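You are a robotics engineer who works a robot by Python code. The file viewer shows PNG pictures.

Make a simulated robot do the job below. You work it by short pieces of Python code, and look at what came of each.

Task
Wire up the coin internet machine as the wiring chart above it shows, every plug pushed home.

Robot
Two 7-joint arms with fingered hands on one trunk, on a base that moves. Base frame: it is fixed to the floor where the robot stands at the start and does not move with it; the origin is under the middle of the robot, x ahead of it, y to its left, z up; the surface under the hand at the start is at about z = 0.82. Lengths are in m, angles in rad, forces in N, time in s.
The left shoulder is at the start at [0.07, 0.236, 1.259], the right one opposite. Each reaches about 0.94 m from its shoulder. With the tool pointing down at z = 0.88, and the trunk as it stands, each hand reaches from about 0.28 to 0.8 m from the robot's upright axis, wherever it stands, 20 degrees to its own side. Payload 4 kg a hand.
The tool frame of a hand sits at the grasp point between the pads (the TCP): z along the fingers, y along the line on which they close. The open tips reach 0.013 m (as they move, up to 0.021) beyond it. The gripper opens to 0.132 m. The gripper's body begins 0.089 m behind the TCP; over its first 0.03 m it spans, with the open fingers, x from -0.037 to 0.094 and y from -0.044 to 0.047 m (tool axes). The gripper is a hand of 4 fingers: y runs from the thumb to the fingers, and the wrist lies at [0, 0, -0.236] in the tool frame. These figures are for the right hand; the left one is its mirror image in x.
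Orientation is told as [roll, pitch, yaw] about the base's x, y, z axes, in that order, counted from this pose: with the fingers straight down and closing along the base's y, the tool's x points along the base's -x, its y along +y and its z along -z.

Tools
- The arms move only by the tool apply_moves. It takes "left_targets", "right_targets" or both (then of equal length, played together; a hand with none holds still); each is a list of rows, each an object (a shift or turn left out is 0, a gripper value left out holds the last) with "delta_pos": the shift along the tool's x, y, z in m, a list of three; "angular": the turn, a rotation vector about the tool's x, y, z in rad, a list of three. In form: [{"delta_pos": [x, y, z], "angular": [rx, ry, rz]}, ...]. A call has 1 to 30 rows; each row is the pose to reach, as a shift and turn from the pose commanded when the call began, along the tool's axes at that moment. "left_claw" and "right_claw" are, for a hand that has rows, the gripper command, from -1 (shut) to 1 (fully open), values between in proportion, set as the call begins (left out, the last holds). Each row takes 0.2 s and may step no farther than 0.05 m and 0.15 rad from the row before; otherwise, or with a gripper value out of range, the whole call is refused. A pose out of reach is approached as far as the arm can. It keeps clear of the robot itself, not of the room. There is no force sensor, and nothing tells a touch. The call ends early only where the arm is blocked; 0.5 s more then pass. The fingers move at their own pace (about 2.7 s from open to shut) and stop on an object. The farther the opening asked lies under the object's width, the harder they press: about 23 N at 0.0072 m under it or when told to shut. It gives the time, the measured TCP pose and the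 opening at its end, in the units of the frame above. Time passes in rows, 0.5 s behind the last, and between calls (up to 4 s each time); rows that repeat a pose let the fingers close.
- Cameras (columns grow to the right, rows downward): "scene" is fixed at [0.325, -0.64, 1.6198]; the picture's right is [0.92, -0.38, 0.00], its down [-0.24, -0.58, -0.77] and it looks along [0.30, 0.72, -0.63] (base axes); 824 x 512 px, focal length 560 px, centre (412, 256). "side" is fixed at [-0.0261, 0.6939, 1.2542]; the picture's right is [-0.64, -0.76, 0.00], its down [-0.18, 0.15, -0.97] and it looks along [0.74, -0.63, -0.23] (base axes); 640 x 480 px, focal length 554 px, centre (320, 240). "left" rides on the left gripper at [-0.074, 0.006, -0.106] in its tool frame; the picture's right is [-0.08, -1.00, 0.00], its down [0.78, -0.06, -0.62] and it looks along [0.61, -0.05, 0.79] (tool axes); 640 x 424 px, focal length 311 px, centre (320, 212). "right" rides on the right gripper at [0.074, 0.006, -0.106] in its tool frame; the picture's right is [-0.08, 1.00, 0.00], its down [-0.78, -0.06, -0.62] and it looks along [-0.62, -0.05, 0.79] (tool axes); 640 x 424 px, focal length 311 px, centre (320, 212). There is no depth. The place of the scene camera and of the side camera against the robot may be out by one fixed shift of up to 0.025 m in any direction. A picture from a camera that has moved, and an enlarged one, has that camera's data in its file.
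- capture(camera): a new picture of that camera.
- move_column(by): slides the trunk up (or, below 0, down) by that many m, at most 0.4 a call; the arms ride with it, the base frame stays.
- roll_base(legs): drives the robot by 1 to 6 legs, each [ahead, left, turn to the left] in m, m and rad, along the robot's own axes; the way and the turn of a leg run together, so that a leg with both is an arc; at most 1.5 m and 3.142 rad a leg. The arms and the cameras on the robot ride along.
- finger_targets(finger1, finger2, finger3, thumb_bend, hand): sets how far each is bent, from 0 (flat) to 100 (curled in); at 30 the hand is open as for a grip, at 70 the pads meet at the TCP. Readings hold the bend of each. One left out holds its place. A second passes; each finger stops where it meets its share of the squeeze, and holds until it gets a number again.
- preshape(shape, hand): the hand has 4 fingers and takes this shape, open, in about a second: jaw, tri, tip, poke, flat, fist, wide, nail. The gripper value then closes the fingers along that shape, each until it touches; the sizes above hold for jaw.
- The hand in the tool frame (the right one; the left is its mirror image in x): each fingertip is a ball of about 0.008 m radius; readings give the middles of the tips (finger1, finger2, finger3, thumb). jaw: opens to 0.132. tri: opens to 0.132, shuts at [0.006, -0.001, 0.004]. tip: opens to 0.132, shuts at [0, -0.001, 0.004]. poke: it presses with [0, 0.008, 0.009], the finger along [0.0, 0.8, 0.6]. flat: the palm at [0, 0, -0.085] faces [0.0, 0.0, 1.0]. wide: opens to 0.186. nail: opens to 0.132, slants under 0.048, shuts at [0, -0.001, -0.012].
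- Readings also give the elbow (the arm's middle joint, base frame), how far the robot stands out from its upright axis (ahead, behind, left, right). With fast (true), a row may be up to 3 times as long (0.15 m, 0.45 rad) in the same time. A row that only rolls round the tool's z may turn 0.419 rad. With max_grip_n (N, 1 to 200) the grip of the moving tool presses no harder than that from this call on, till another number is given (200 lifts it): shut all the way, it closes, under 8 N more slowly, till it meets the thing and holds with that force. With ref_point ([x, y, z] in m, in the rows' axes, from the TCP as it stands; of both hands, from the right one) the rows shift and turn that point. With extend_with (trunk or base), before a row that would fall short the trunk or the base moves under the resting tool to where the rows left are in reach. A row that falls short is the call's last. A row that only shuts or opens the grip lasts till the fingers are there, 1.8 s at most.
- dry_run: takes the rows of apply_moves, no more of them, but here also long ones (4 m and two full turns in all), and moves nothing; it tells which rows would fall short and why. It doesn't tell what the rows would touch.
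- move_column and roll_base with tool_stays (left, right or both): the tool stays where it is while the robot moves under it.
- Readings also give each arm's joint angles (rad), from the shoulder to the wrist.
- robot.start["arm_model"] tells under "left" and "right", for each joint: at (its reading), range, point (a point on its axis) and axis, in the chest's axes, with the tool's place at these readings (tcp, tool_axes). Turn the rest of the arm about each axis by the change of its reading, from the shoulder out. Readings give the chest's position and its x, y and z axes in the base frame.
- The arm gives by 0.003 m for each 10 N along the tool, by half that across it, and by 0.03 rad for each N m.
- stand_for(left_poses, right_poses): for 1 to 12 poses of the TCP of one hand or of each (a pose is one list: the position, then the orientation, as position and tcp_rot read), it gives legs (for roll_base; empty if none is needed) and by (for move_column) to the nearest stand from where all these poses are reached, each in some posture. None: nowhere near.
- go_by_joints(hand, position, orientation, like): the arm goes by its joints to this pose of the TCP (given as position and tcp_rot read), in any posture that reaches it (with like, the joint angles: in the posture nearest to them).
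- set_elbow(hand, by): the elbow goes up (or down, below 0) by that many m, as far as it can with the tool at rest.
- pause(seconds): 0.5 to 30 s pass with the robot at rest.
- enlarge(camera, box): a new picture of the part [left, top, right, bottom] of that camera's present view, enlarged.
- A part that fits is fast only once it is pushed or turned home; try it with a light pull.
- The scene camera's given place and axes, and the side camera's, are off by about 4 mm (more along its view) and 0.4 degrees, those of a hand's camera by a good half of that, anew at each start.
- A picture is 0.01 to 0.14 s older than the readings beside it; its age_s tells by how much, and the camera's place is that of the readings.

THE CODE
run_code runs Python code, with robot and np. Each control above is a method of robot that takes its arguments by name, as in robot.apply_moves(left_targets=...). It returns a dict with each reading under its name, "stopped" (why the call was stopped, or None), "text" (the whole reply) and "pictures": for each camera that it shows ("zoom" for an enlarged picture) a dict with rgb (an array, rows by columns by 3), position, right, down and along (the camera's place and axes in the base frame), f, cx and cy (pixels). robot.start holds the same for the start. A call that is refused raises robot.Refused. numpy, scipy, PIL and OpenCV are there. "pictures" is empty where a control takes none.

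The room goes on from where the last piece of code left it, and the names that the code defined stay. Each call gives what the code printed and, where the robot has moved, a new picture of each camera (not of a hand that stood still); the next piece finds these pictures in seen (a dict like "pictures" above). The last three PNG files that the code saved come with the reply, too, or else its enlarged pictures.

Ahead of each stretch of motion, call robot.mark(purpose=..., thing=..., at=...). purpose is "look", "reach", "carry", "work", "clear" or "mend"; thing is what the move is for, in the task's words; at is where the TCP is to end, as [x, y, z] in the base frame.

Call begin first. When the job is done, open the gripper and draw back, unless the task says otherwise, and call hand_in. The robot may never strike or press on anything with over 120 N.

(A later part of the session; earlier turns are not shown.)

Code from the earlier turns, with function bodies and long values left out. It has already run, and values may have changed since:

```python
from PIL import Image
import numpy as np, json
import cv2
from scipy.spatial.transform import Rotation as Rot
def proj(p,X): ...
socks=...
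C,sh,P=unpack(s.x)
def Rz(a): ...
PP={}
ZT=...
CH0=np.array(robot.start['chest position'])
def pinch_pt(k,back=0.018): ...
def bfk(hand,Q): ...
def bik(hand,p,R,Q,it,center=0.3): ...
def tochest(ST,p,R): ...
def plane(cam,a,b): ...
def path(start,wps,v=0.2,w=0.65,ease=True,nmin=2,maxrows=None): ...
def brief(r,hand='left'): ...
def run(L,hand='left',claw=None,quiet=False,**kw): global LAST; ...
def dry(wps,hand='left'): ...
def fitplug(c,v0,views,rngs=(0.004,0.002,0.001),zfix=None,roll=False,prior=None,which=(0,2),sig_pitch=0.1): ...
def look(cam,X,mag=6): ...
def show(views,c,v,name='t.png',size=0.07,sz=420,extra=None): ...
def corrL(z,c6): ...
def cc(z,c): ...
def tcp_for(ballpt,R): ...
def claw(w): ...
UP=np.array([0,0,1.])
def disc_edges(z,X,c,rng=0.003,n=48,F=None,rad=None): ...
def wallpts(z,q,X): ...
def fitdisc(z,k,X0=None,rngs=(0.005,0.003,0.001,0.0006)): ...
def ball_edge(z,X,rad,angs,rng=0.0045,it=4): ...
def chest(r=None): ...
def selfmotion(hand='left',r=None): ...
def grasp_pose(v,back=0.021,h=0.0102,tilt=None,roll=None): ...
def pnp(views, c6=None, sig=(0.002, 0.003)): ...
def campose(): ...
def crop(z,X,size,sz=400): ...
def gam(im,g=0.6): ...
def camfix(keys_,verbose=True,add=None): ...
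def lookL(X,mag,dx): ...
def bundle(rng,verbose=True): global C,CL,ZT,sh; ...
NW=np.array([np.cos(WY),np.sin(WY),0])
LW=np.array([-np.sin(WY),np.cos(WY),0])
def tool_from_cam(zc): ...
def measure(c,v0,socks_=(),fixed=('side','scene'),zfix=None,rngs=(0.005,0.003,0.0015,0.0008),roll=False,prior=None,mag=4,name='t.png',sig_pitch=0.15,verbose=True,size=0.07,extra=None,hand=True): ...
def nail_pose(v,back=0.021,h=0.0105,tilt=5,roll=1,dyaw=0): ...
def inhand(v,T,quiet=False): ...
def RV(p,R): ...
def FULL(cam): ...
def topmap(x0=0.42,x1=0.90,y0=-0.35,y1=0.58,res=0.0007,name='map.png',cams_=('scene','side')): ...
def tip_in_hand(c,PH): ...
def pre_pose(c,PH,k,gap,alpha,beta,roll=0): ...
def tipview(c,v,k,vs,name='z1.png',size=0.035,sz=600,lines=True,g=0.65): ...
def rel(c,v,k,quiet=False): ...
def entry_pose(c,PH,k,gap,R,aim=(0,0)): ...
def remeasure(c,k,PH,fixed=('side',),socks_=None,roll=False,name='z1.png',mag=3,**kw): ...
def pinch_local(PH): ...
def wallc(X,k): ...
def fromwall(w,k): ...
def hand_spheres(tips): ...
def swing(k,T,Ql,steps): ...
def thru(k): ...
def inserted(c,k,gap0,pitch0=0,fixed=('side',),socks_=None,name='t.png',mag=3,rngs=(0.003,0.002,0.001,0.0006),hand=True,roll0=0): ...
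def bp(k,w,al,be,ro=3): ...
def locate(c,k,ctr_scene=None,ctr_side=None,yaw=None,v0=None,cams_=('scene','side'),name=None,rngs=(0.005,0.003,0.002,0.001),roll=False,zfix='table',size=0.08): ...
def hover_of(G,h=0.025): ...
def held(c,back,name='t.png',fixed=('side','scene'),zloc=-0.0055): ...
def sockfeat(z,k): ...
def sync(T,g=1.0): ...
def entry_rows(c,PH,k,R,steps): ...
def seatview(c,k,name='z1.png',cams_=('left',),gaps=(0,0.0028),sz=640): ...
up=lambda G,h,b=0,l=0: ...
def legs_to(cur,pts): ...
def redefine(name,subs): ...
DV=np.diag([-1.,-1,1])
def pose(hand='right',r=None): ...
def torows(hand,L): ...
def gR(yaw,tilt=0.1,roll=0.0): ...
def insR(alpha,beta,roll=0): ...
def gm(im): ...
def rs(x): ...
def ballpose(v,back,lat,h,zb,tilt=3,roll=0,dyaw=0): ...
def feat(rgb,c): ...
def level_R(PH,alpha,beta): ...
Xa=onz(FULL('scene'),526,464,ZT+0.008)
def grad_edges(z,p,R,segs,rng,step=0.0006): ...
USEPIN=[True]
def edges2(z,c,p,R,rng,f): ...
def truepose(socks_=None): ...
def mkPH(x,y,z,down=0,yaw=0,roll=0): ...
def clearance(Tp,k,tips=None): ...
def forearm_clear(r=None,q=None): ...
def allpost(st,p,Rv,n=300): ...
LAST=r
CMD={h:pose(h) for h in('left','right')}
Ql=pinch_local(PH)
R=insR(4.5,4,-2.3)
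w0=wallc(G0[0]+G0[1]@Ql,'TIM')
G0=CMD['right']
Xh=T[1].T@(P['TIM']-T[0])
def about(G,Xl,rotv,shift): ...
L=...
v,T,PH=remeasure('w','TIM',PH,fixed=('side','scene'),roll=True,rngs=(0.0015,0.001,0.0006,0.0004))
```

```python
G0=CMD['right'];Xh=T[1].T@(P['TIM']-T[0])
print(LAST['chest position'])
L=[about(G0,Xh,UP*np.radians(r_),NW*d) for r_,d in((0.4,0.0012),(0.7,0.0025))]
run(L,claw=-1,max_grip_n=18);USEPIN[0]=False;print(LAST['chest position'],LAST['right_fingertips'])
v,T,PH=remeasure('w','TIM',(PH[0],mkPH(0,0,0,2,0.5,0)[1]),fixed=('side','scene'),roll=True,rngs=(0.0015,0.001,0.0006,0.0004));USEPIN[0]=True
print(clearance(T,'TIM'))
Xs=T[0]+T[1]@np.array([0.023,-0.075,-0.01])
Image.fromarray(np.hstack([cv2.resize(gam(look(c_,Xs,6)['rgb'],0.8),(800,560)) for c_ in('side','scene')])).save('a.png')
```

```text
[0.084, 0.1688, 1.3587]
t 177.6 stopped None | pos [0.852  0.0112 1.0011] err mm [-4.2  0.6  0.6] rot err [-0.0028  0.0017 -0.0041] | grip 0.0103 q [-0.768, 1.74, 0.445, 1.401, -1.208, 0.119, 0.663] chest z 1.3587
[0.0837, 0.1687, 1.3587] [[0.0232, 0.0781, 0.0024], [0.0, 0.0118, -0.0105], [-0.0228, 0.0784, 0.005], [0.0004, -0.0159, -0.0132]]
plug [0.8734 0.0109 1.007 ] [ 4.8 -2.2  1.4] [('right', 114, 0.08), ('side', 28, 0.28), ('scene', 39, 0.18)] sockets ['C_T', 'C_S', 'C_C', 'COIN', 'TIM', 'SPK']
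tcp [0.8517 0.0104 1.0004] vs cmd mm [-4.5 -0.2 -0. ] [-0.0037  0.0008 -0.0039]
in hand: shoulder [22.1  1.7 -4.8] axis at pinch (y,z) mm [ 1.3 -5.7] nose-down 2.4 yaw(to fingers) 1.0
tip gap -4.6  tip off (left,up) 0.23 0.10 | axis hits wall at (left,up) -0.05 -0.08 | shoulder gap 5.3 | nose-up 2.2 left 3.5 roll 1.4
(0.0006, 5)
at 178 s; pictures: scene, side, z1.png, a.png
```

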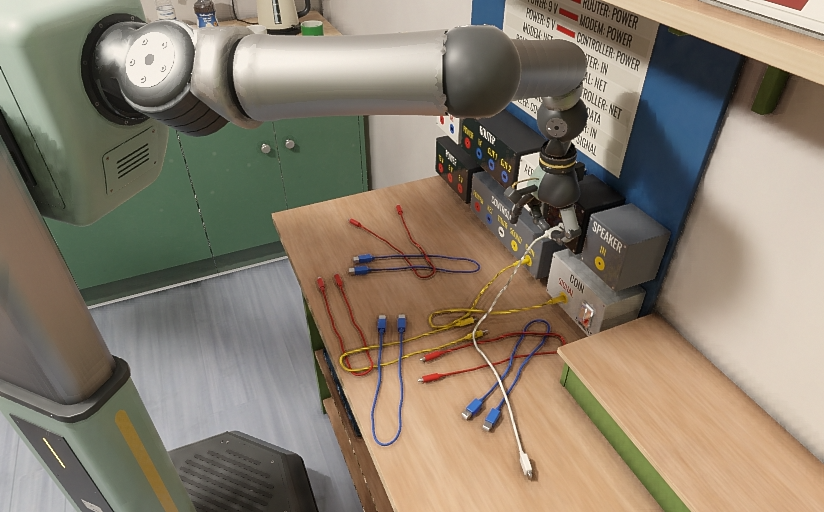

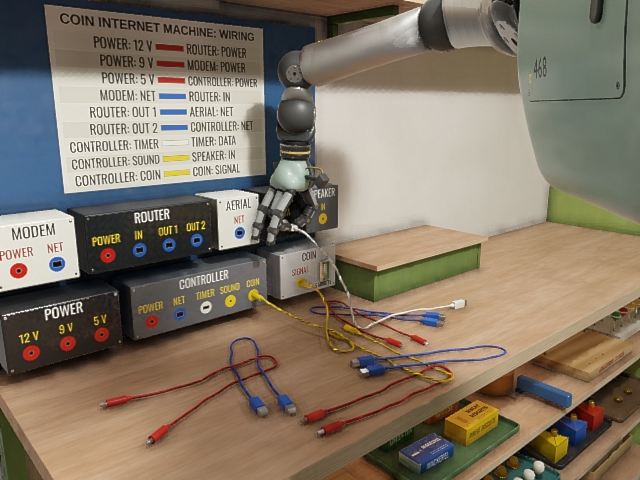

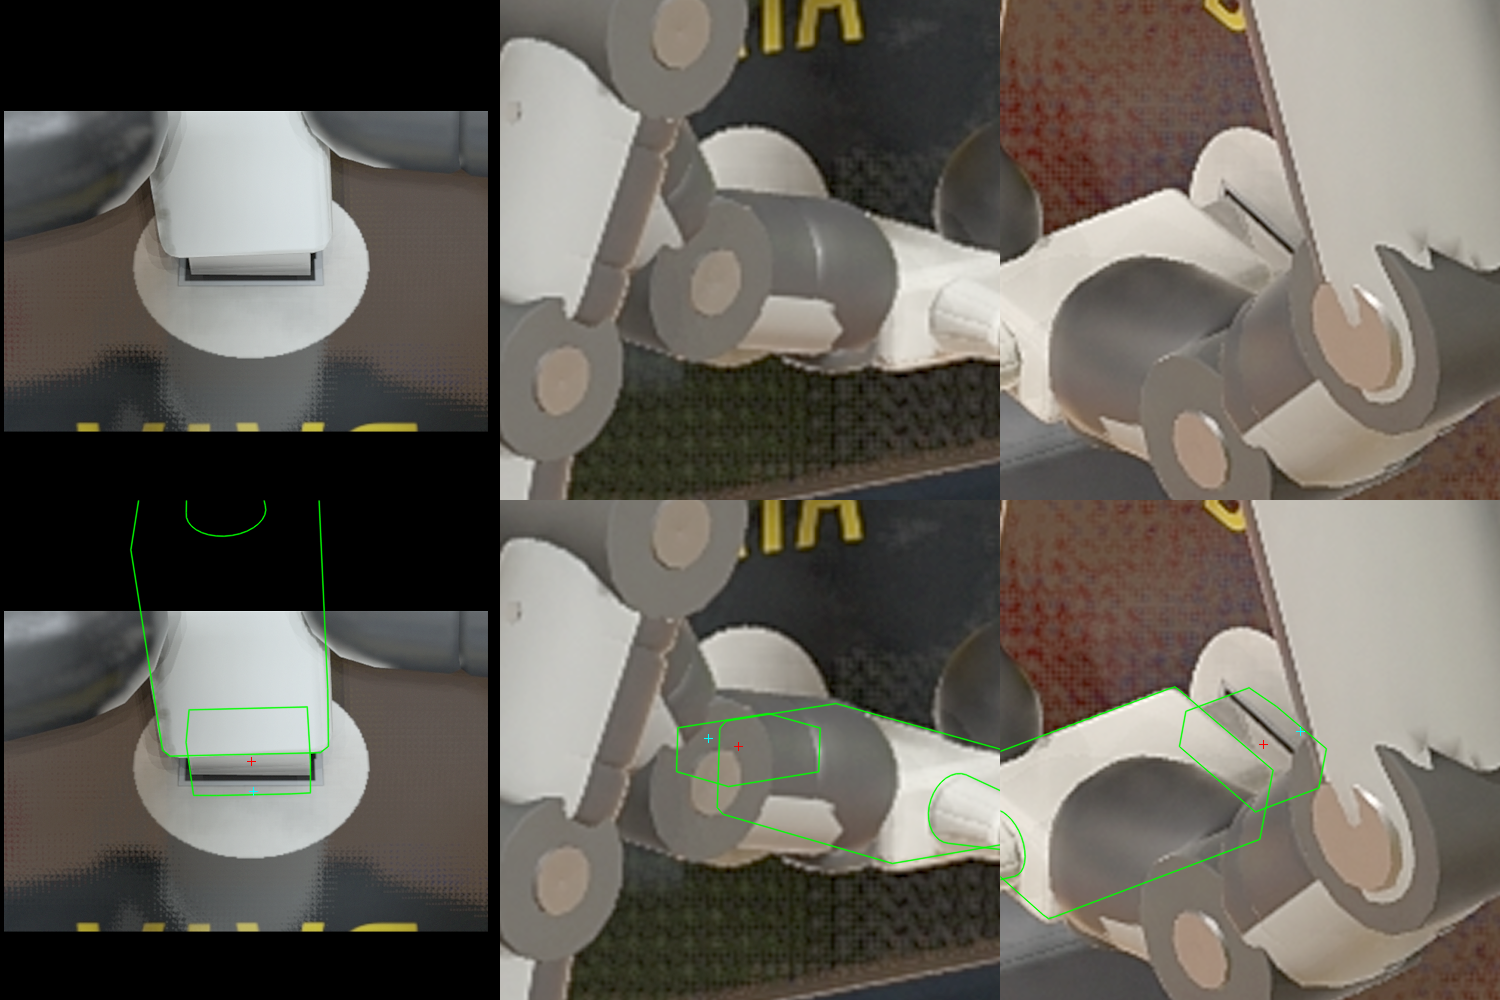

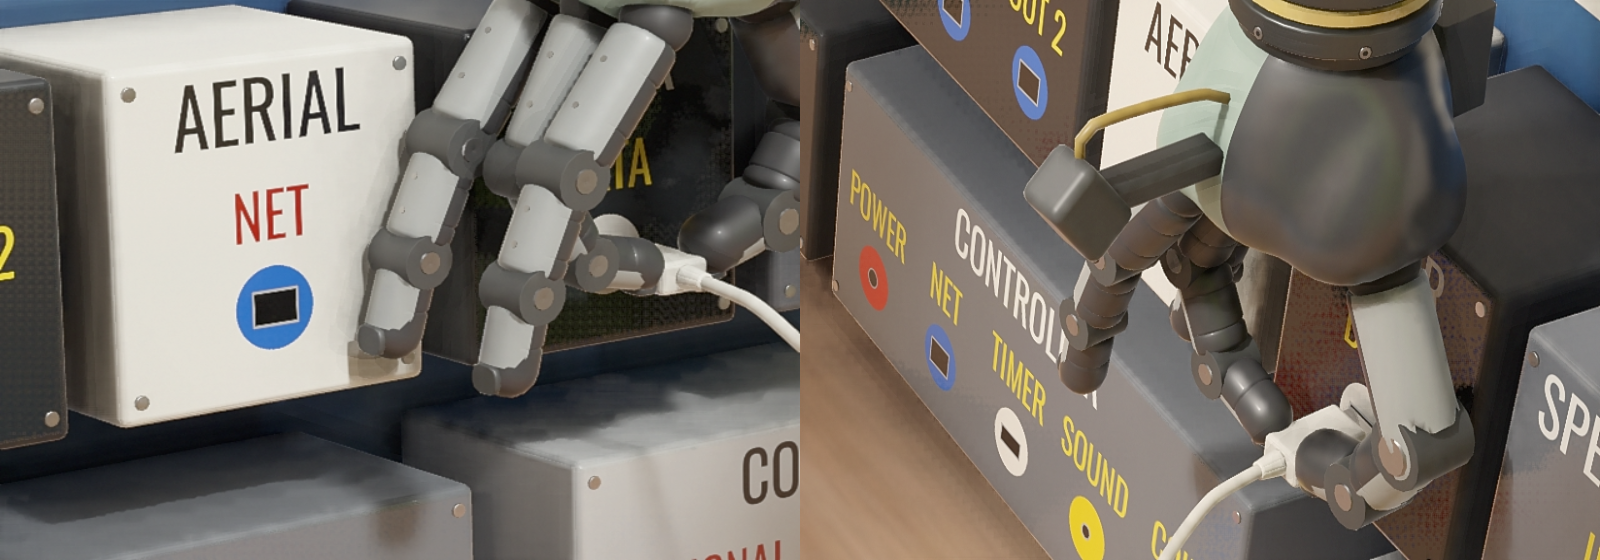

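```python
NBc=np.array([0,0.0016,-0.0117])
G0=CMD['right'];G1=up(G0,0,0.0038)
run([up(G0,0,0.002),G1],quiet=True)
G=bp('TIM',[-0.0410,0,-0.0008],13,3,0)
robot.mark(purpose='reach',thing='neck of the white plug in TIMER DATA socket',at=G[0].tolist())
run([G1]*3+path(G1,[G],v=0.03,nmin=3),claw=claw(0.025),max_grip_n=200)
USEPIN[0]=False
v,T,vs=inserted('w','TIM',0.0055,1,fixed=('side','scene'),rngs=(0.002,0.0012,0.0008,0.0005));PH=inhand(v,T);print(wallc(T[0]+T[1]@NBc,'TIM'));USEPIN[0]=True
```

```text
t 181.4 stopped None | pos [0.839  0.0129 0.9937] err mm [-1.3  0.6 -1.4] rot err [ 0.0011 -0.002   0.0014] | grip 0.0255 q [-0.606, 1.466, 0.532, 1.6, -1.314, -0.232, 0.663] chest z 1.3584
plug [0.8745 0.0113 1.007 ] [ 3.3 -2.6  4.9] [('right', 139, 0.15), ('side', 24, 0.13), ('scene', 17, 0.37)] sockets ['C_T', 'C_S', 'C_C', 'COIN']
tcp [0.8395 0.011  0.9947] vs cmd mm [-0.8 -1.2 -0.4] [ 0.0026 -0.0035  0.001 ]
tip gap -5.7  tip off (left,up) 0.33 0.18 | axis hits wall at (left,up) 0.13 -0.08 | shoulder gap 4.2 | nose-up 2.6 left 2.0 roll 4.9
in hand: shoulder [36.8  2.4 -4. ] axis at pinch (y,z) mm [  1.7 -10.9] nose-down 10.6 yaw(to fingers) 1.1
[-0.0419 -0.0013 -0.0012]
at 181 s; pictures: scene, right, side, t.png
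```

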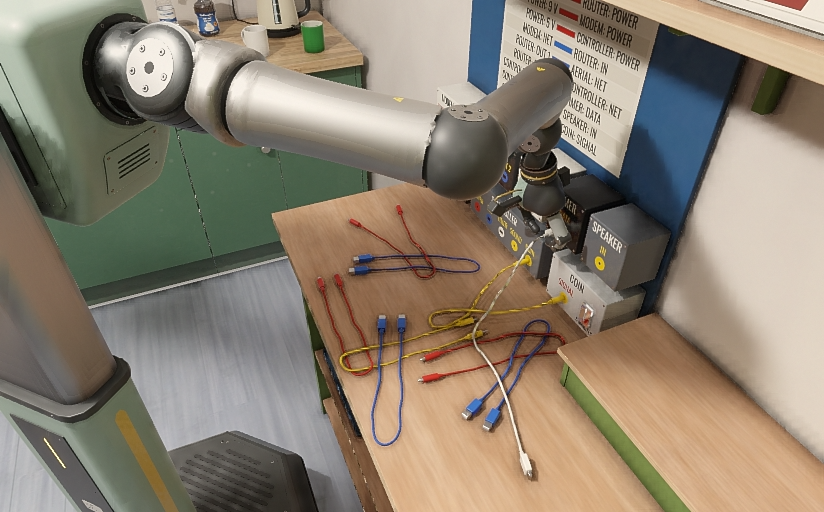

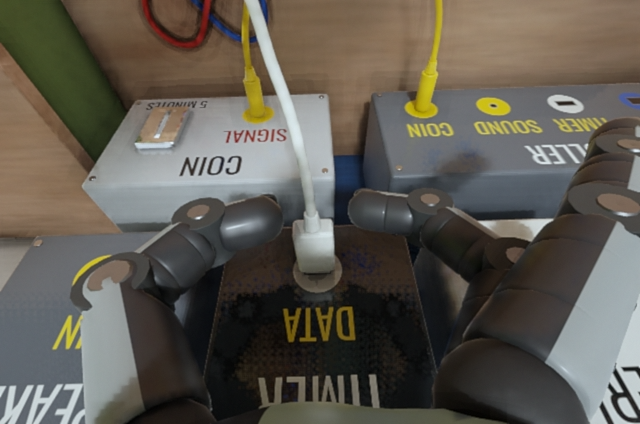

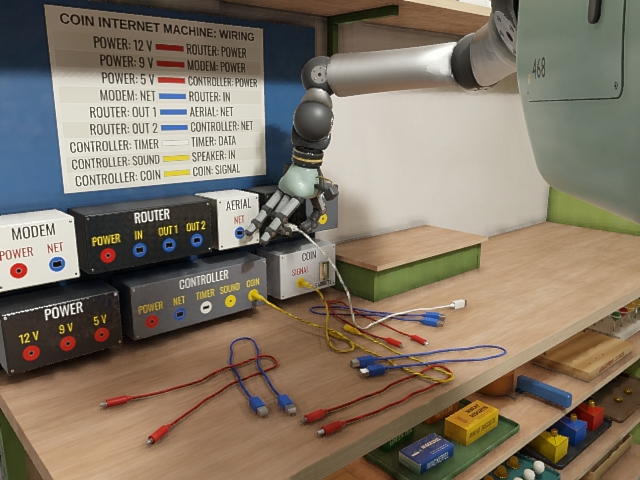

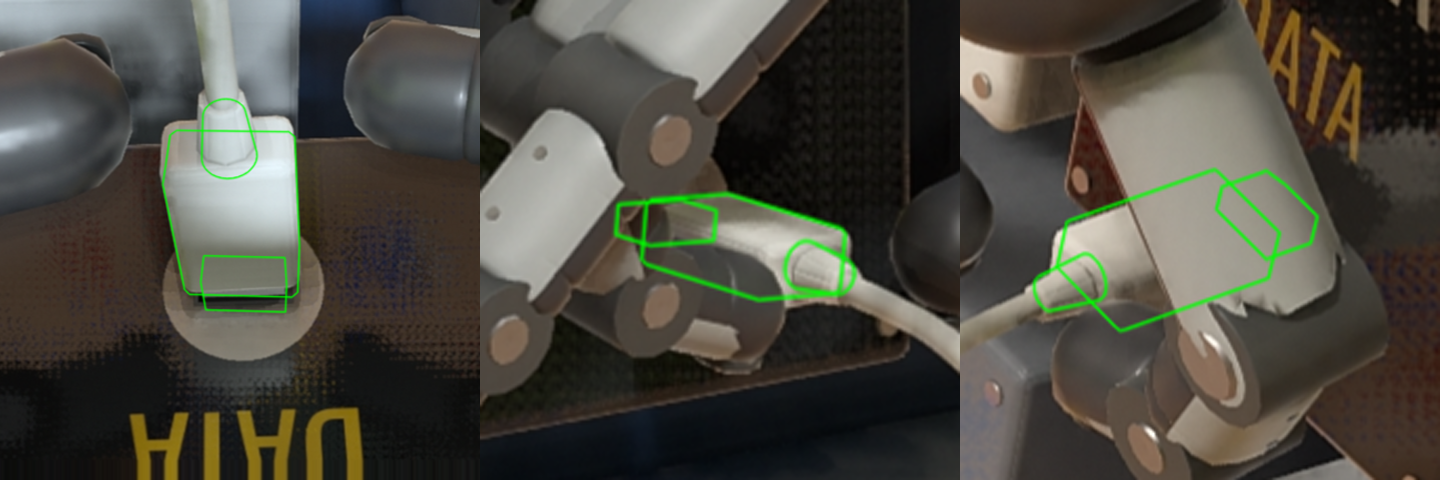

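```python
sync(T,0.7)
G=bp('TIM',[-0.0405,-0.0012,-0.0018],13,3,0)
run([G]*3,claw=-1,max_grip_n=20)
L=[bp('TIM',w,13,3,0) for w in([-0.0392,-0.0004,-0.001],[-0.036,0,-0.0007],[-0.033,0,-0.0006],[-0.0305,0,-0.0006],[-0.0288,0,-0.0006])]
print(dry(L))
robot.mark(purpose='work',thing='push the white plug home in TIMER DATA socket',at=L[-1][0].tolist())
run(L)
seatview('w','TIM','a.png',cams_=('right',));T=truepose();print(wallc(T[0]+T[1]@NBc,'TIM'),LAST['right_fingertips'])
```

```text
t 182.4 stopped None | pos [0.8405 0.0117 0.9943] err mm [-0.3  0.6  0.2] rot err [-0.0008 -0.0022  0.001 ] | grip 0.0069 q [-0.607, 1.47, 0.525, 1.595, -1.306, -0.227, 0.661] chest z 1.3584
every row is in reach
right fingertips at the last pose, as now bent (base frame): [[0.82, 0.115, 1.002], [0.85, 0.024, 1.006], [0.865, 0.119, 1.012], [0.851, -0.001, 1.007]]
t 183.9 stopped None | pos [0.8464 0.0134 0.9945] err mm [-6.1  0.8 -0.8] rot err [-0.0043  0.0056 -0.0027] | grip 0.0016 q [-0.616, 1.524, 0.48, 1.564, -1.264, -0.178, 0.672] chest z 1.3572
right TIM (array([-0. ,  0. ,  0.2]), 8, 0.18)
[-0.0357 -0.0005 -0.0012] [[0.0222, 0.0866, 0.0008], [0.0001, 0.005, -0.0125], [-0.0229, 0.0824, 0.0021], [0.0, -0.012, -0.0132]]
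at 184 s; pictures: scene, right, side, a.png
```

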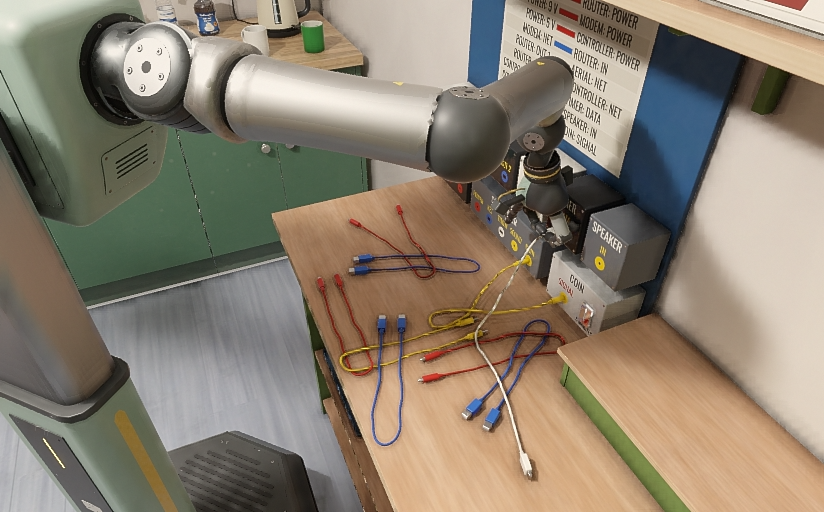

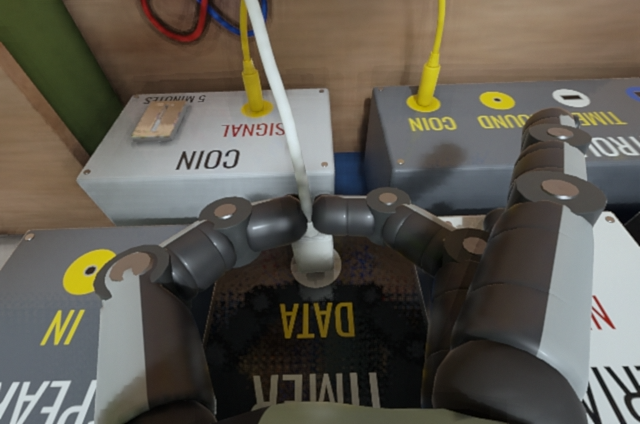

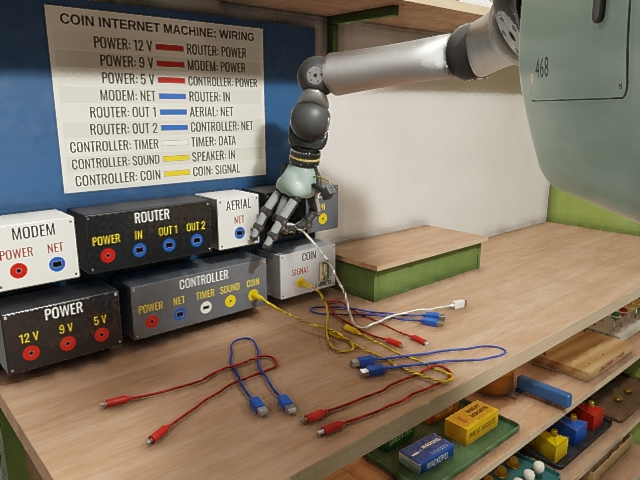

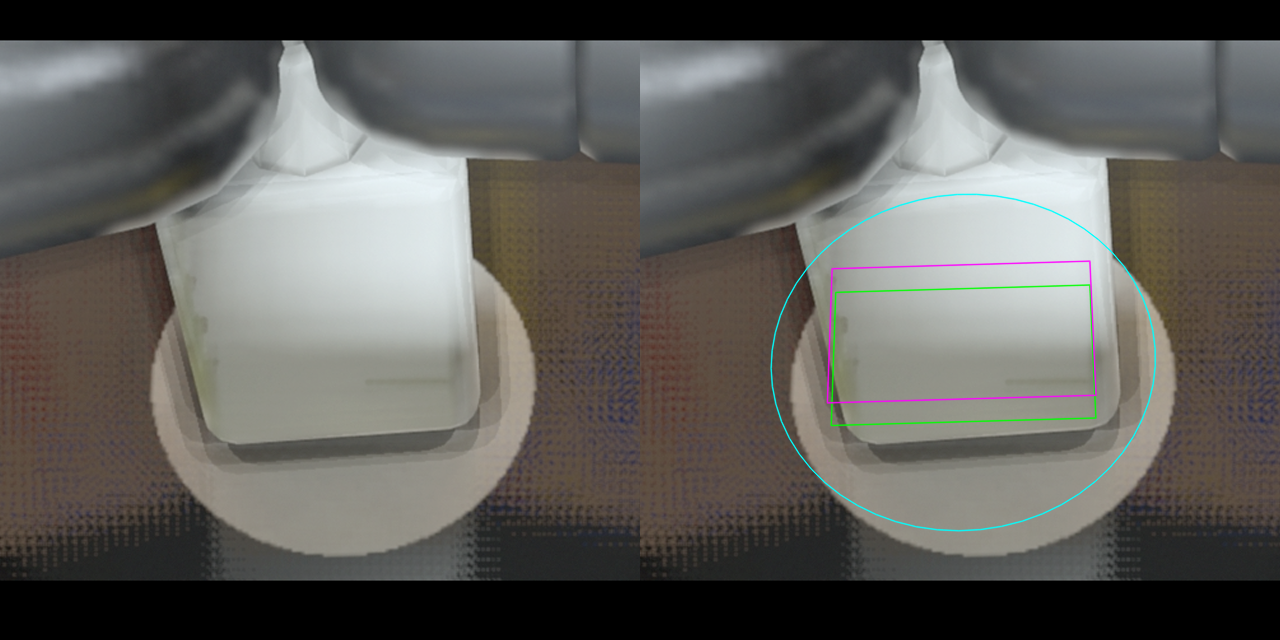

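```python
_sockfeat1=sockfeat
def sockfeat(z,k):
    if socks[k][2]!='w': return _sockfeat1(z,k)
    g=cv2.GaussianBlur(z['rgb'],(0,0),0.8).astype(float)[...,1]
    a=np.linspace(0.15,np.pi-0.15,40);U=np.outer(np.cos(a),LW)+np.outer(np.sin(a),UP)
    def med(r):
        q=proj(z,P[k]+U*r);ok=(q[:,0]>1)&(q[:,1]>1)&(q[:,0]<g.shape[1]-2)&(q[:,1]<g.shape[0]-2)
        return None if ok.sum()<8 else g[q[ok,1].astype(int),q[ok,0].astype(int)]
    i,o=med(0.0088),med(0.0155)
    if i is None or o is None: return _sockfeat1(z,k)
    return (g-(0.55*np.median(i)+0.45*np.median(o)))/255
seatview('w','TIM','b.png',cams_=('right',))
L=[bp('TIM',w,13,3,0) for w in([-0.028,0.0007,-0.0005],[-0.0268,0.001,-0.0004])]
run(L)
seatview('w','TIM','a.png',cams_=('right',));T=truepose();print(wallc(T[0]+T[1]@NBc,'TIM'),LAST['right_fingertips'],LAST['chest position'])
```

```text
right TIM (array([0. , 1.3, 2. ]), 51, 0.05)
t 184.6 stopped None | pos [0.8462 0.0142 0.9949] err mm [-8.3  0.6 -0.6] rot err [-0.0063  0.0054 -0.0031] | grip 0.0016 q [-0.621, 1.539, 0.468, 1.56, -1.25, -0.168, 0.681] chest z 1.358
right TIM (array([ 0. ,  1.3, -0.3]), 51, 0.05)
[-0.0354  0.0006 -0.0012] [[0.0234, 0.0859, 0.0009], [0.0001, 0.005, -0.0125], [-0.0233, 0.0781, 0.0026], [0.0, -0.012, -0.0132]] [0.0811, 0.1687, 1.358]
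at 185 s; pictures: scene, side, b.png, a.png
```

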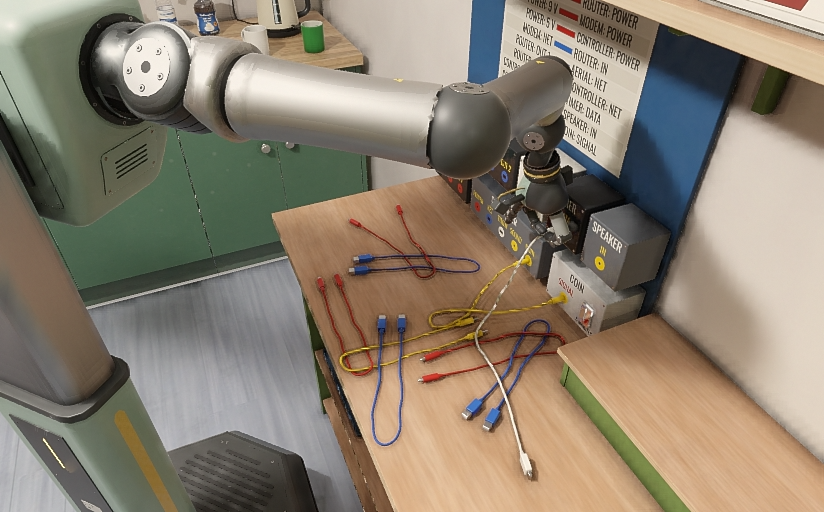

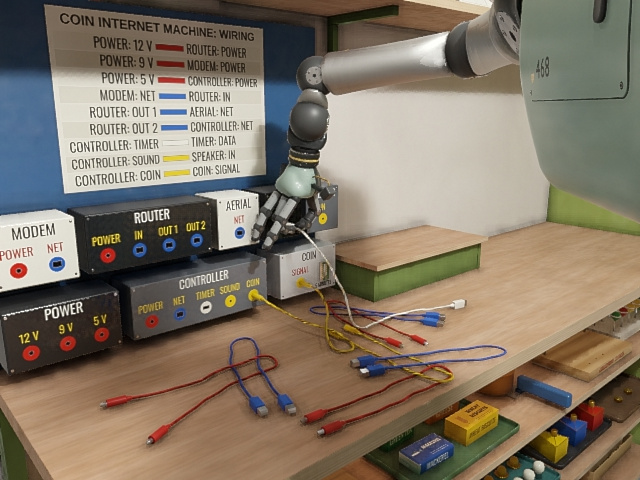

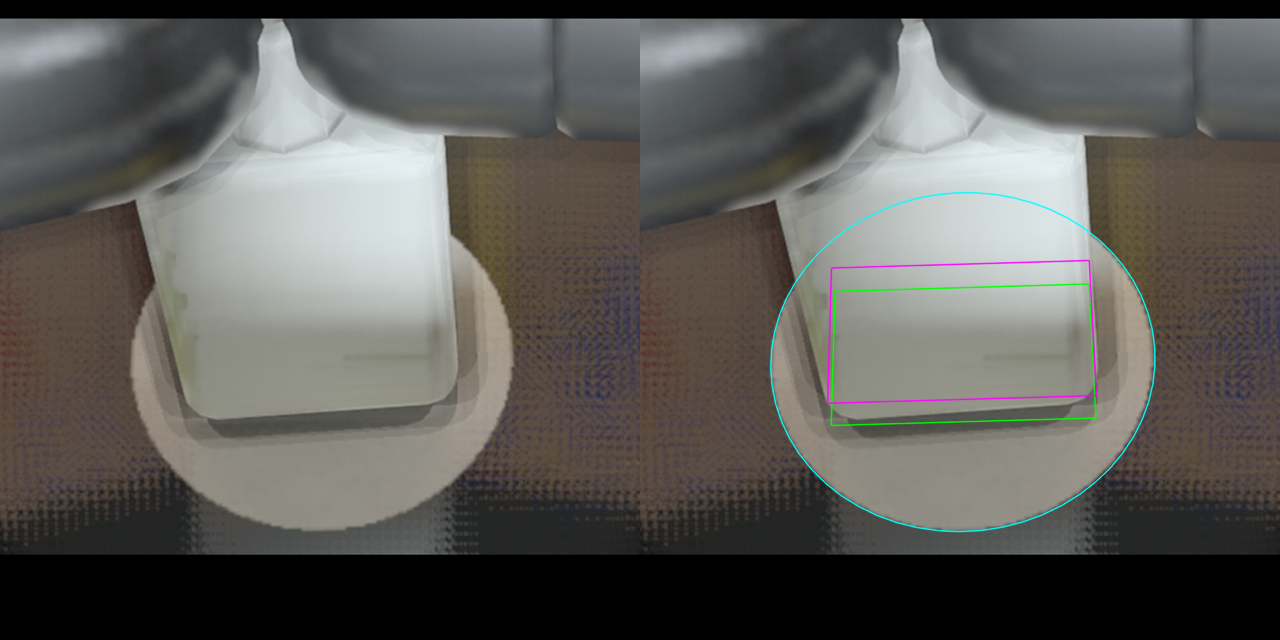

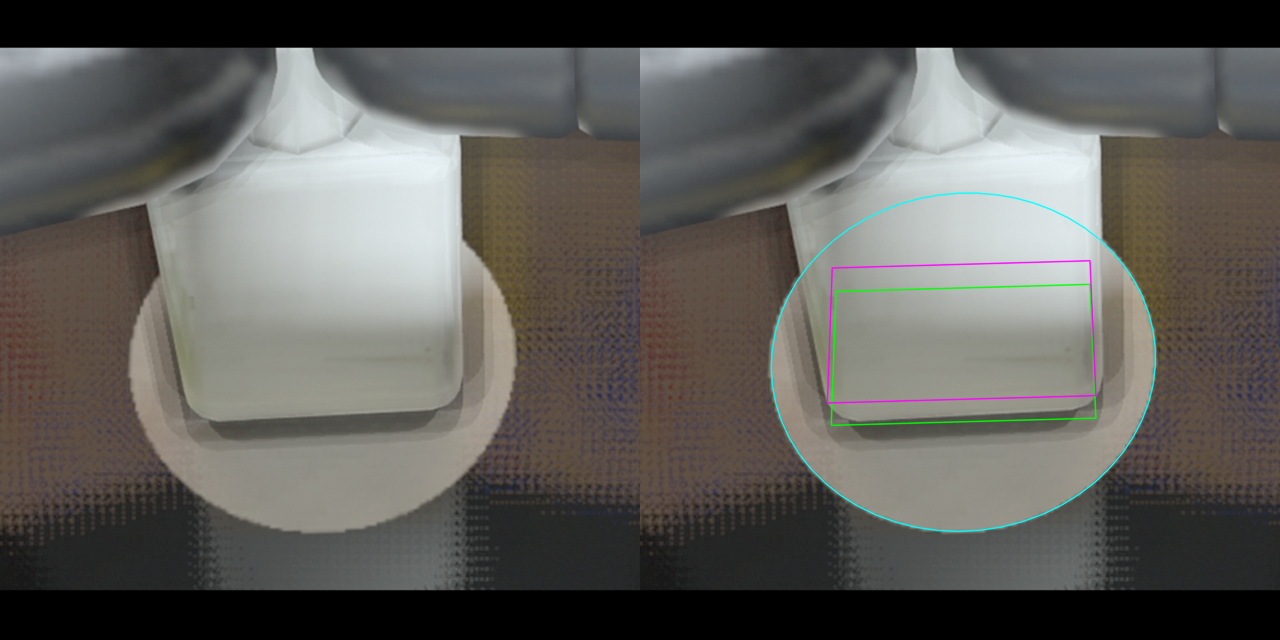

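```python
v0=np.r_[Xa+Rz(np.radians(-98))@[0.012,0,0],np.radians(-98),0,np.radians(90)];v0[2]=ZT+0.0081
im=locate('w','Wa',v0=v0,zfix=ZT+0.0081,roll=True);Image.fromarray(im).save('a.png')
vW=PP['Wa'].copy()
G0=bp('TIM',[-0.0368,0.0006,-0.0008],13,3,0)
Hv=ballpose(vW,0.0225,0.0045,0.045,-0.012)
W=[up(G0,0.028,0.014),(np.array([0.76,-0.07,1.06]),gR(np.radians(-20),0.12,0)),(np.array([0.68,-0.23,0.97]),gR(np.radians(-80),0.06,0)),Hv]
print(dry(W))
st=np.array([0.086,0.169,0.798,0.10])
def track(wps,st=None,q=None):
    st=np.array([[*LAST['robot x, y, heading'],LAST['chest position'][2]-CH0[2]]]) if st is None else np.array([st])
    Q=np.array([LAST['right_joint angles'] if q is None else q],float);ms=[]
    for p_,R_ in path(CMD['right'],wps):
        Q,m=bik('right',*tochest(st,p_,R_@DV),Q,6,center=0.15);ms.append(m[0])
    return np.round(Q[0],2),round(min(ms),2)
print(track(W))
```

```text
Wa [ 0.6433 -0.3004  0.8284] [-102.8    0.2   92.6] [(72, 0.04), (44, 0.17)]
right hand would fall short: row 2, 3, 4 (row 2: joint 1, 5 at its end (1 is at the shoulder); short by 0.078 m and 0.297 rad; another posture of the arm reaches the last pose; with extend_with the robot looks for a place from which the rows are in reach)
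right fingertips at the last pose, as now bent (base frame): [[0.742, -0.275, 0.851], [0.658, -0.279, 0.865], [0.724, -0.318, 0.851], [0.642, -0.275, 0.867]]
(array([-1.  ,  0.85,  0.99,  1.35, -1.36, -0.38,  1.72]), np.float64(-3.86))
at 185 s; pictures: scene, side, a.png
```

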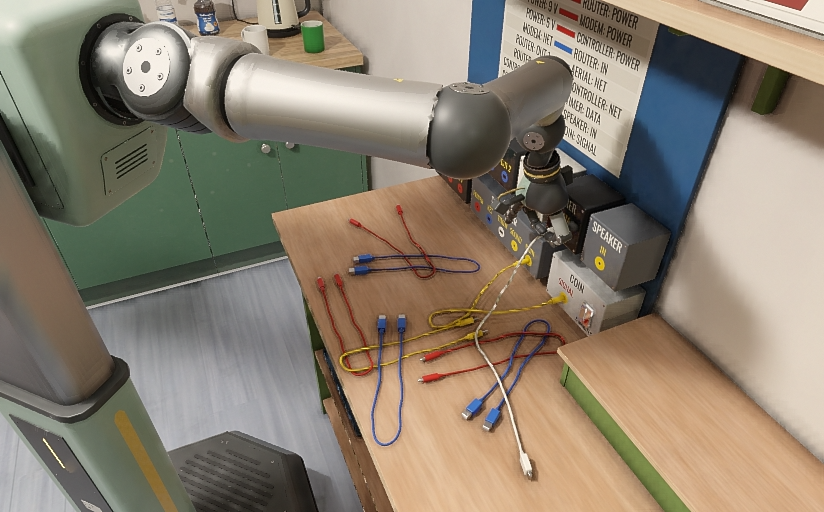

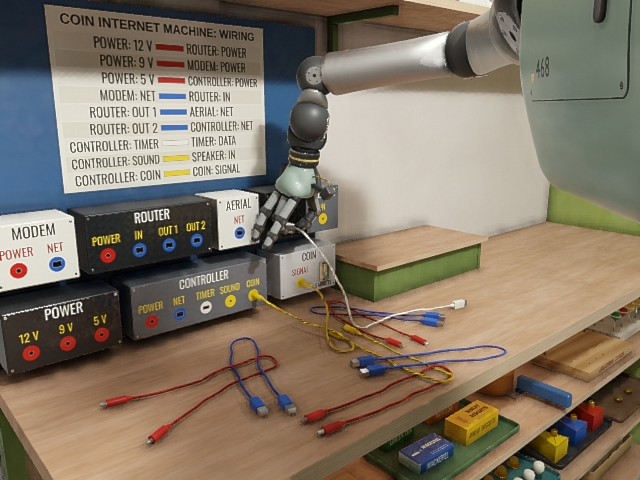

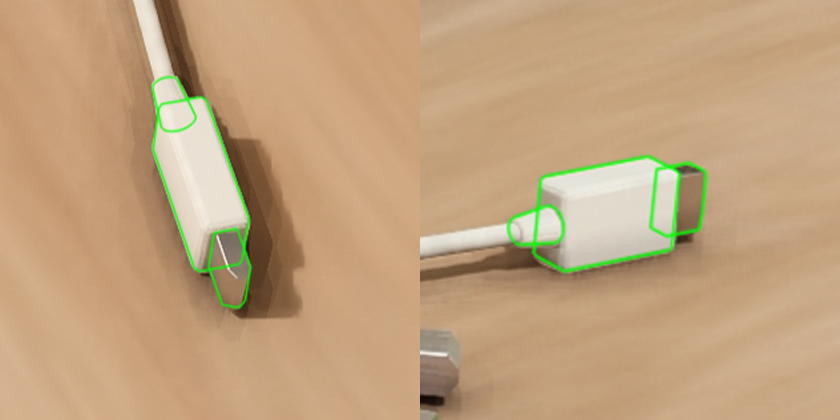

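```python
for z1,t1,z2 in((1.02,0.2,0.93),(1.0,0.25,0.92),(1.03,0.35,0.93)):
    W=[up(G0,0.024,0.014),(np.array([0.77,-0.07,z1]),gR(np.radians(-15),t1,0)),(np.array([0.69,-0.22,z2]),gR(np.radians(-70),0.12,0)),Hv]
    print(z1,dry(W).split('\n')[0],track(W))
for nm,pp in(('Wa',Hv),('C_T',(P['C_T']-NW*0.04,insR(7,4))),('B2',(np.array([0.575,0.055,0.825]),gR(1.19,0.05,0))),('RT_O2',(P['RT_O2']-NW*0.04,insR(4,4))),('Y2',(np.array([0.69,0.0,0.825]),gR(0,0.05,0))),('SPK',(P['SPK']-NW*0.04,insR(4,4)))):
    for tz in(0.1,0.13):
        Q,m,cl,el=allpost(np.r_[st[:3],tz],*pp);o=np.argsort(-m);ok=[i for i in o if Q[i,2]<0.9][:1]
        print(nm,tz,[(np.round(Q[i],2).tolist(),round(m[i],2),np.round(el[i],2).tolist()) for i in ok])
```

```text
1.02 right hand would fall short: row 2, 3 (row 2: joint 1, 5 at its end (1 is at the shoulder); short by 0.034 m and 0.105 rad; another posture of the arm reaches the last pose; with extend_with the robot looks for a place from which the rows are in reach) (array([-1.  ,  0.84,  0.99,  1.35, -1.37, -0.39,  1.72]), np.float64(-1.22))
1.0 every row is in reach (array([-0.99,  0.84,  0.99,  1.35, -1.37, -0.39,  1.72]), np.float64(-0.32))
1.03 right hand would fall short: row 2, 3 (row 2: joint 1, 5 at its end (1 is at the shoulder); short by 0.013 m and 0.035 rad; another posture of the arm reaches the last pose; with extend_with the robot looks for a place from which the rows are in reach) (array([-1.  ,  0.84,  0.99,  1.35, -1.37, -0.39,  1.72]), np.float64(-1.05))
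Wa 0.1 [([0.71, 1.87, -1.92, 1.53, -0.43, 0.23, 2.37], np.float64(0.63), [0.51, -0.23, 1.41])]
Wa 0.13 [([0.68, 1.78, -1.98, 1.47, -0.34, 0.23, 2.42], np.float64(0.59), [0.52, -0.22, 1.42])]
C_T 0.1 [([1.48, 1.0, -2.06, 1.27, -0.96, 0.01, 1.02], np.float64(0.51), [0.65, 0.01, 1.33])]
C_T 0.13 [([1.38, 0.97, -2.0, 1.2, -0.92, 0.0, 0.99], np.float64(0.55), [0.64, 0.02, 1.33])]
B2 0.1 [([-0.72, 1.33, 0.04, 2.08, -0.96, -0.48, -0.15], np.float64(0.43), [0.52, -0.21, 1.27])]
B2 0.13 [([-0.59, 1.25, -0.1, 1.99, -0.94, -0.51, -0.24], np.float64(0.52), [0.51, -0.2, 1.28])]
RT_O2 0.1 [([1.91, 1.0, -2.27, 1.38, -1.17, 0.2, 1.07], np.float64(0.29), [0.64, 0.0, 1.41])]
RT_O2 0.13 [([1.84, 0.99, -2.28, 1.36, -1.1, 0.18, 1.08], np.float64(0.29), [0.64, 0.01, 1.43])]
Y2 0.1 [([0.99, 1.56, -1.77, 1.78, -0.78, -0.19, 0.95], np.float64(0.69), [0.57, -0.17, 1.33])]
Y2 0.13 [([0.93, 1.5, -1.79, 1.71, -0.7, -0.18, 0.94], np.float64(0.77), [0.58, -0.16, 1.35])]
SPK 0.1 [([-0.16, 1.93, -0.56, 1.44, -0.83, 0.4, 0.68], np.float64(0.63), [0.57, -0.15, 1.46])]
SPK 0.13 [([-0.28, 1.91, -0.51, 1.41, -0.75, 0.39, 0.71], np.float64(0.66), [0.58, -0.14, 1.48])]
at 185 s; pictures: scene, side
```

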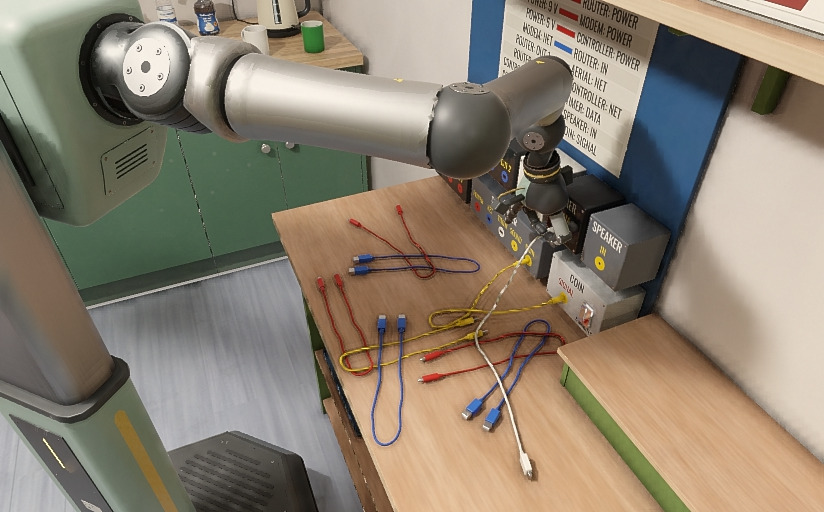

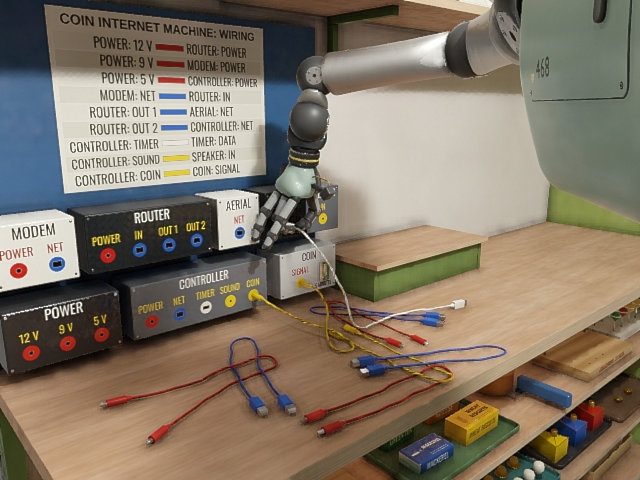

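```python
def simj(q0,q1,st):
    Q=np.array(q0)+np.outer(np.linspace(0,1,11),np.array(q1)-np.array(q0));p_,Rt,_,pt=bfk('right',Q);ch=np.array([st[0],st[1],CH0[2]+st[3]]);Rb=Rz(st[2])
    for a,R_,x in zip(p_,Rt,pt): print('tcp',np.round(ch+Rb@a,3),'z',np.round(Rb@R_[:,2],2),'elbow',np.round(ch+Rb@x[3],2),'j5',np.round(ch+Rb@x[4],2))
A_=(np.array([0.765,-0.04,1.015]),gR(np.radians(-8),0.3,0))
B_=(Hv[0]+UP*0.06,Hv[1])
print(dry([up(G0,0.022,0.014),A_]).split('\n')[0]);qa,_=track([up(G0,0.022,0.014),A_]);print(qa)
for like in([0.71,1.87,-1.92,1.53,-0.43,0.23,2.37],[0.3,1.87,-1.2,1.53,-0.6,0.23,2.37]):
    qb=bik('right',*tochest(st[None],B_[0],B_[1]@DV),np.array([like]),20,center=0)[0][0];print(np.round(qb,2));simj(qa,qb,st)
```

```text
every row is in reach
[-1.02  1.2   1.08  1.94 -1.47 -0.41  0.95]
[ 0.7   2.02 -1.78  1.64 -0.57  0.24  2.32]
tcp [ 0.768 -0.035  1.014] z [ 0.3  -0.02 -0.95] elbow [ 0.49 -0.24  1.29] j5 [ 0.7  -0.05  1.32]
tcp [0.755 0.023 0.977] z [ 0.22  0.05 -0.97] elbow [ 0.51 -0.22  1.29] j5 [ 0.71 -0.01  1.28]
tcp [0.741 0.06  0.949] z [ 0.15  0.09 -0.99] elbow [ 0.54 -0.2   1.3 ] j5 [0.71 0.02 1.26]
tcp [0.731 0.074 0.929] z [ 0.09  0.09 -0.99] elbow [ 0.55 -0.18  1.31] j5 [0.72 0.04 1.24]
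tcp [0.727 0.066 0.913] z [ 0.06  0.07 -1.  ] elbow [ 0.57 -0.17  1.33] j5 [0.72 0.04 1.23]
tcp [0.729 0.037 0.905] z [ 0.04  0.03 -1.  ] elbow [ 0.57 -0.17  1.36] j5 [0.72 0.02 1.22]
tcp [ 0.734 -0.011  0.902] z [ 0.03 -0.01 -1.  ] elbow [ 0.57 -0.17  1.38] j5 [ 0.73 -0.01  1.22]
tcp [ 0.735 -0.072  0.905] z [ 0.02 -0.04 -1.  ] elbow [ 0.56 -0.18  1.41] j5 [ 0.72 -0.06  1.22]
tcp [ 0.725 -0.142  0.911] z [ 0.02 -0.07 -1.  ] elbow [ 0.54 -0.2   1.43] j5 [ 0.71 -0.11  1.22]
tcp [ 0.699 -0.214  0.915] z [ 0.01 -0.07 -1.  ] elbow [ 0.51 -0.22  1.44] j5 [ 0.69 -0.18  1.23]
tcp [ 0.654 -0.28   0.913] z [-0.01 -0.05 -1.  ] elbow [ 0.48 -0.24  1.45] j5 [ 0.65 -0.25  1.22]
[ 0.3   2.   -1.62  1.66 -0.32  0.29  2.47]
tcp [ 0.768 -0.035  1.014] z [ 0.3  -0.02 -0.95] elbow [ 0.49 -0.24  1.29] j5 [ 0.7  -0.05  1.32]
tcp [0.753 0.02  0.972] z [ 0.22  0.06 -0.97] elbow [ 0.51 -0.22  1.29] j5 [ 0.7  -0.01  1.28]
tcp [0.734 0.057 0.938] z [ 0.14  0.1  -0.99] elbow [ 0.53 -0.2   1.3 ] j5 [0.71 0.01 1.25]
tcp [0.717 0.072 0.909] z [ 0.07  0.11 -0.99] elbow [ 0.55 -0.19  1.31] j5 [0.71 0.03 1.22]
tcp [0.705 0.065 0.887] z [ 0.02  0.1  -0.99] elbow [ 0.56 -0.18  1.33] j5 [0.71 0.03 1.2 ]
tcp [0.7   0.039 0.871] z [-0.01  0.07 -1.  ] elbow [ 0.57 -0.17  1.35] j5 [0.71 0.01 1.18]
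tcp [ 0.699 -0.005  0.863] z [-0.02  0.04 -1.  ] elbow [ 0.57 -0.17  1.37] j5 [ 0.71 -0.02  1.18]
tcp [ 0.7   -0.063  0.864] z [-0.03  0.01 -1.  ] elbow [ 0.57 -0.17  1.4 ] j5 [ 0.7  -0.06  1.18]
tcp [ 0.696 -0.131  0.874] z [-0.03 -0.02 -1.  ] elbow [ 0.55 -0.18  1.42] j5 [ 0.7  -0.12  1.19]
tcp [ 0.683 -0.206  0.892] z [-0.02 -0.04 -1.  ] elbow [ 0.54 -0.19  1.45] j5 [ 0.68 -0.18  1.2 ]
tcp [ 0.654 -0.28   0.913] z [-0.01 -0.05 -1.  ] elbow [ 0.51 -0.2   1.47] j5 [ 0.64 -0.25  1.22]
at 185 s; pictures: scene, side
```

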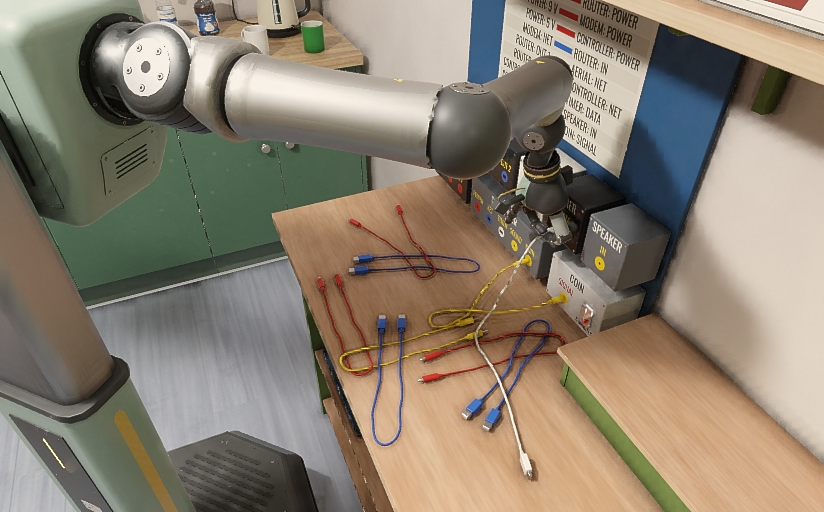

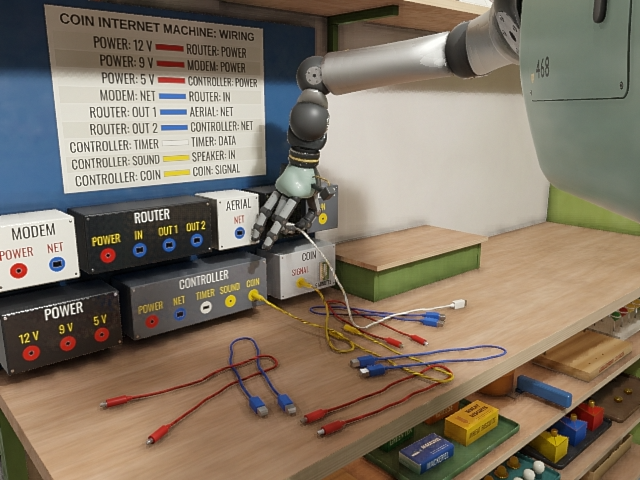

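```python
robot.mark(purpose='work',thing='light pull on the white plug in TIMER DATA socket',at=G0[0].tolist())
run([bp('TIM',[d,0.0008,-0.0006],13,3,0) for d in(-0.030,-0.034,-0.0368)],quiet=True)
seatview('w','TIM','a.png',cams_=('right',))
A_=(G0[0]+UP*0.028-NW*0.03,insR(15,0,0))
robot.mark(purpose='clear',thing='white plug in TIMER DATA socket',at=A_[0].tolist())
run([G0]*2+path(G0,[up(G0,0.012,0.004),A_],v=0.08),claw=claw(0.029),max_grip_n=200)
r=robot.set_elbow(hand='right',by=0.2);LAST=r;brief(r,'right');print(r['right_elbow'],forearm_clear()[1])
W=[(np.array([0.76,-0.07,1.04]),gR(np.radians(-20),0.15,0)),(np.array([0.68,-0.23,0.96]),gR(np.radians(-80),0.06,0)),Hv]
print(dry(W).split('\n')[0],track(W))
```

```text
right TIM (array([0. , 0.9, 1.9]), 51, 0.05)
t 188.1 stopped None | pos [0.8144 0.0138 1.0229] err mm [-0.1  1.5 -0.2] rot err [-0.0049  0.0037  0.0013] | grip 0.0293 q [-0.677, 1.381, 0.742, 1.742, -1.468, -0.326, 0.787] chest z 1.359
t 189.4 stopped None | pos [0.8142 0.0141 1.0224] err mm [-0.3  1.8 -0.7] rot err [-0.003   0.0037 -0.0002] | grip 0.0293 q [-1.089, 1.435, 1.066, 1.763, -1.381, -0.26, 0.819] chest z 1.3574
[0.5449, -0.1981, 1.3354] 0.12021027751325714
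right hand would fall short: row 1, 2, 3 (row 1: joint 1, 5 at its end (1 is at the shoulder); short by 0.064 m and 0.244 rad; another posture of the arm reaches the last pose; with extend_with the robot looks for a place from which the rows are in reach) (array([-1.  ,  0.85,  0.99,  1.35, -1.37, -0.38,  1.72]), np.float64(-2.82))
at 189 s; pictures: scene, right, side, a.png
```

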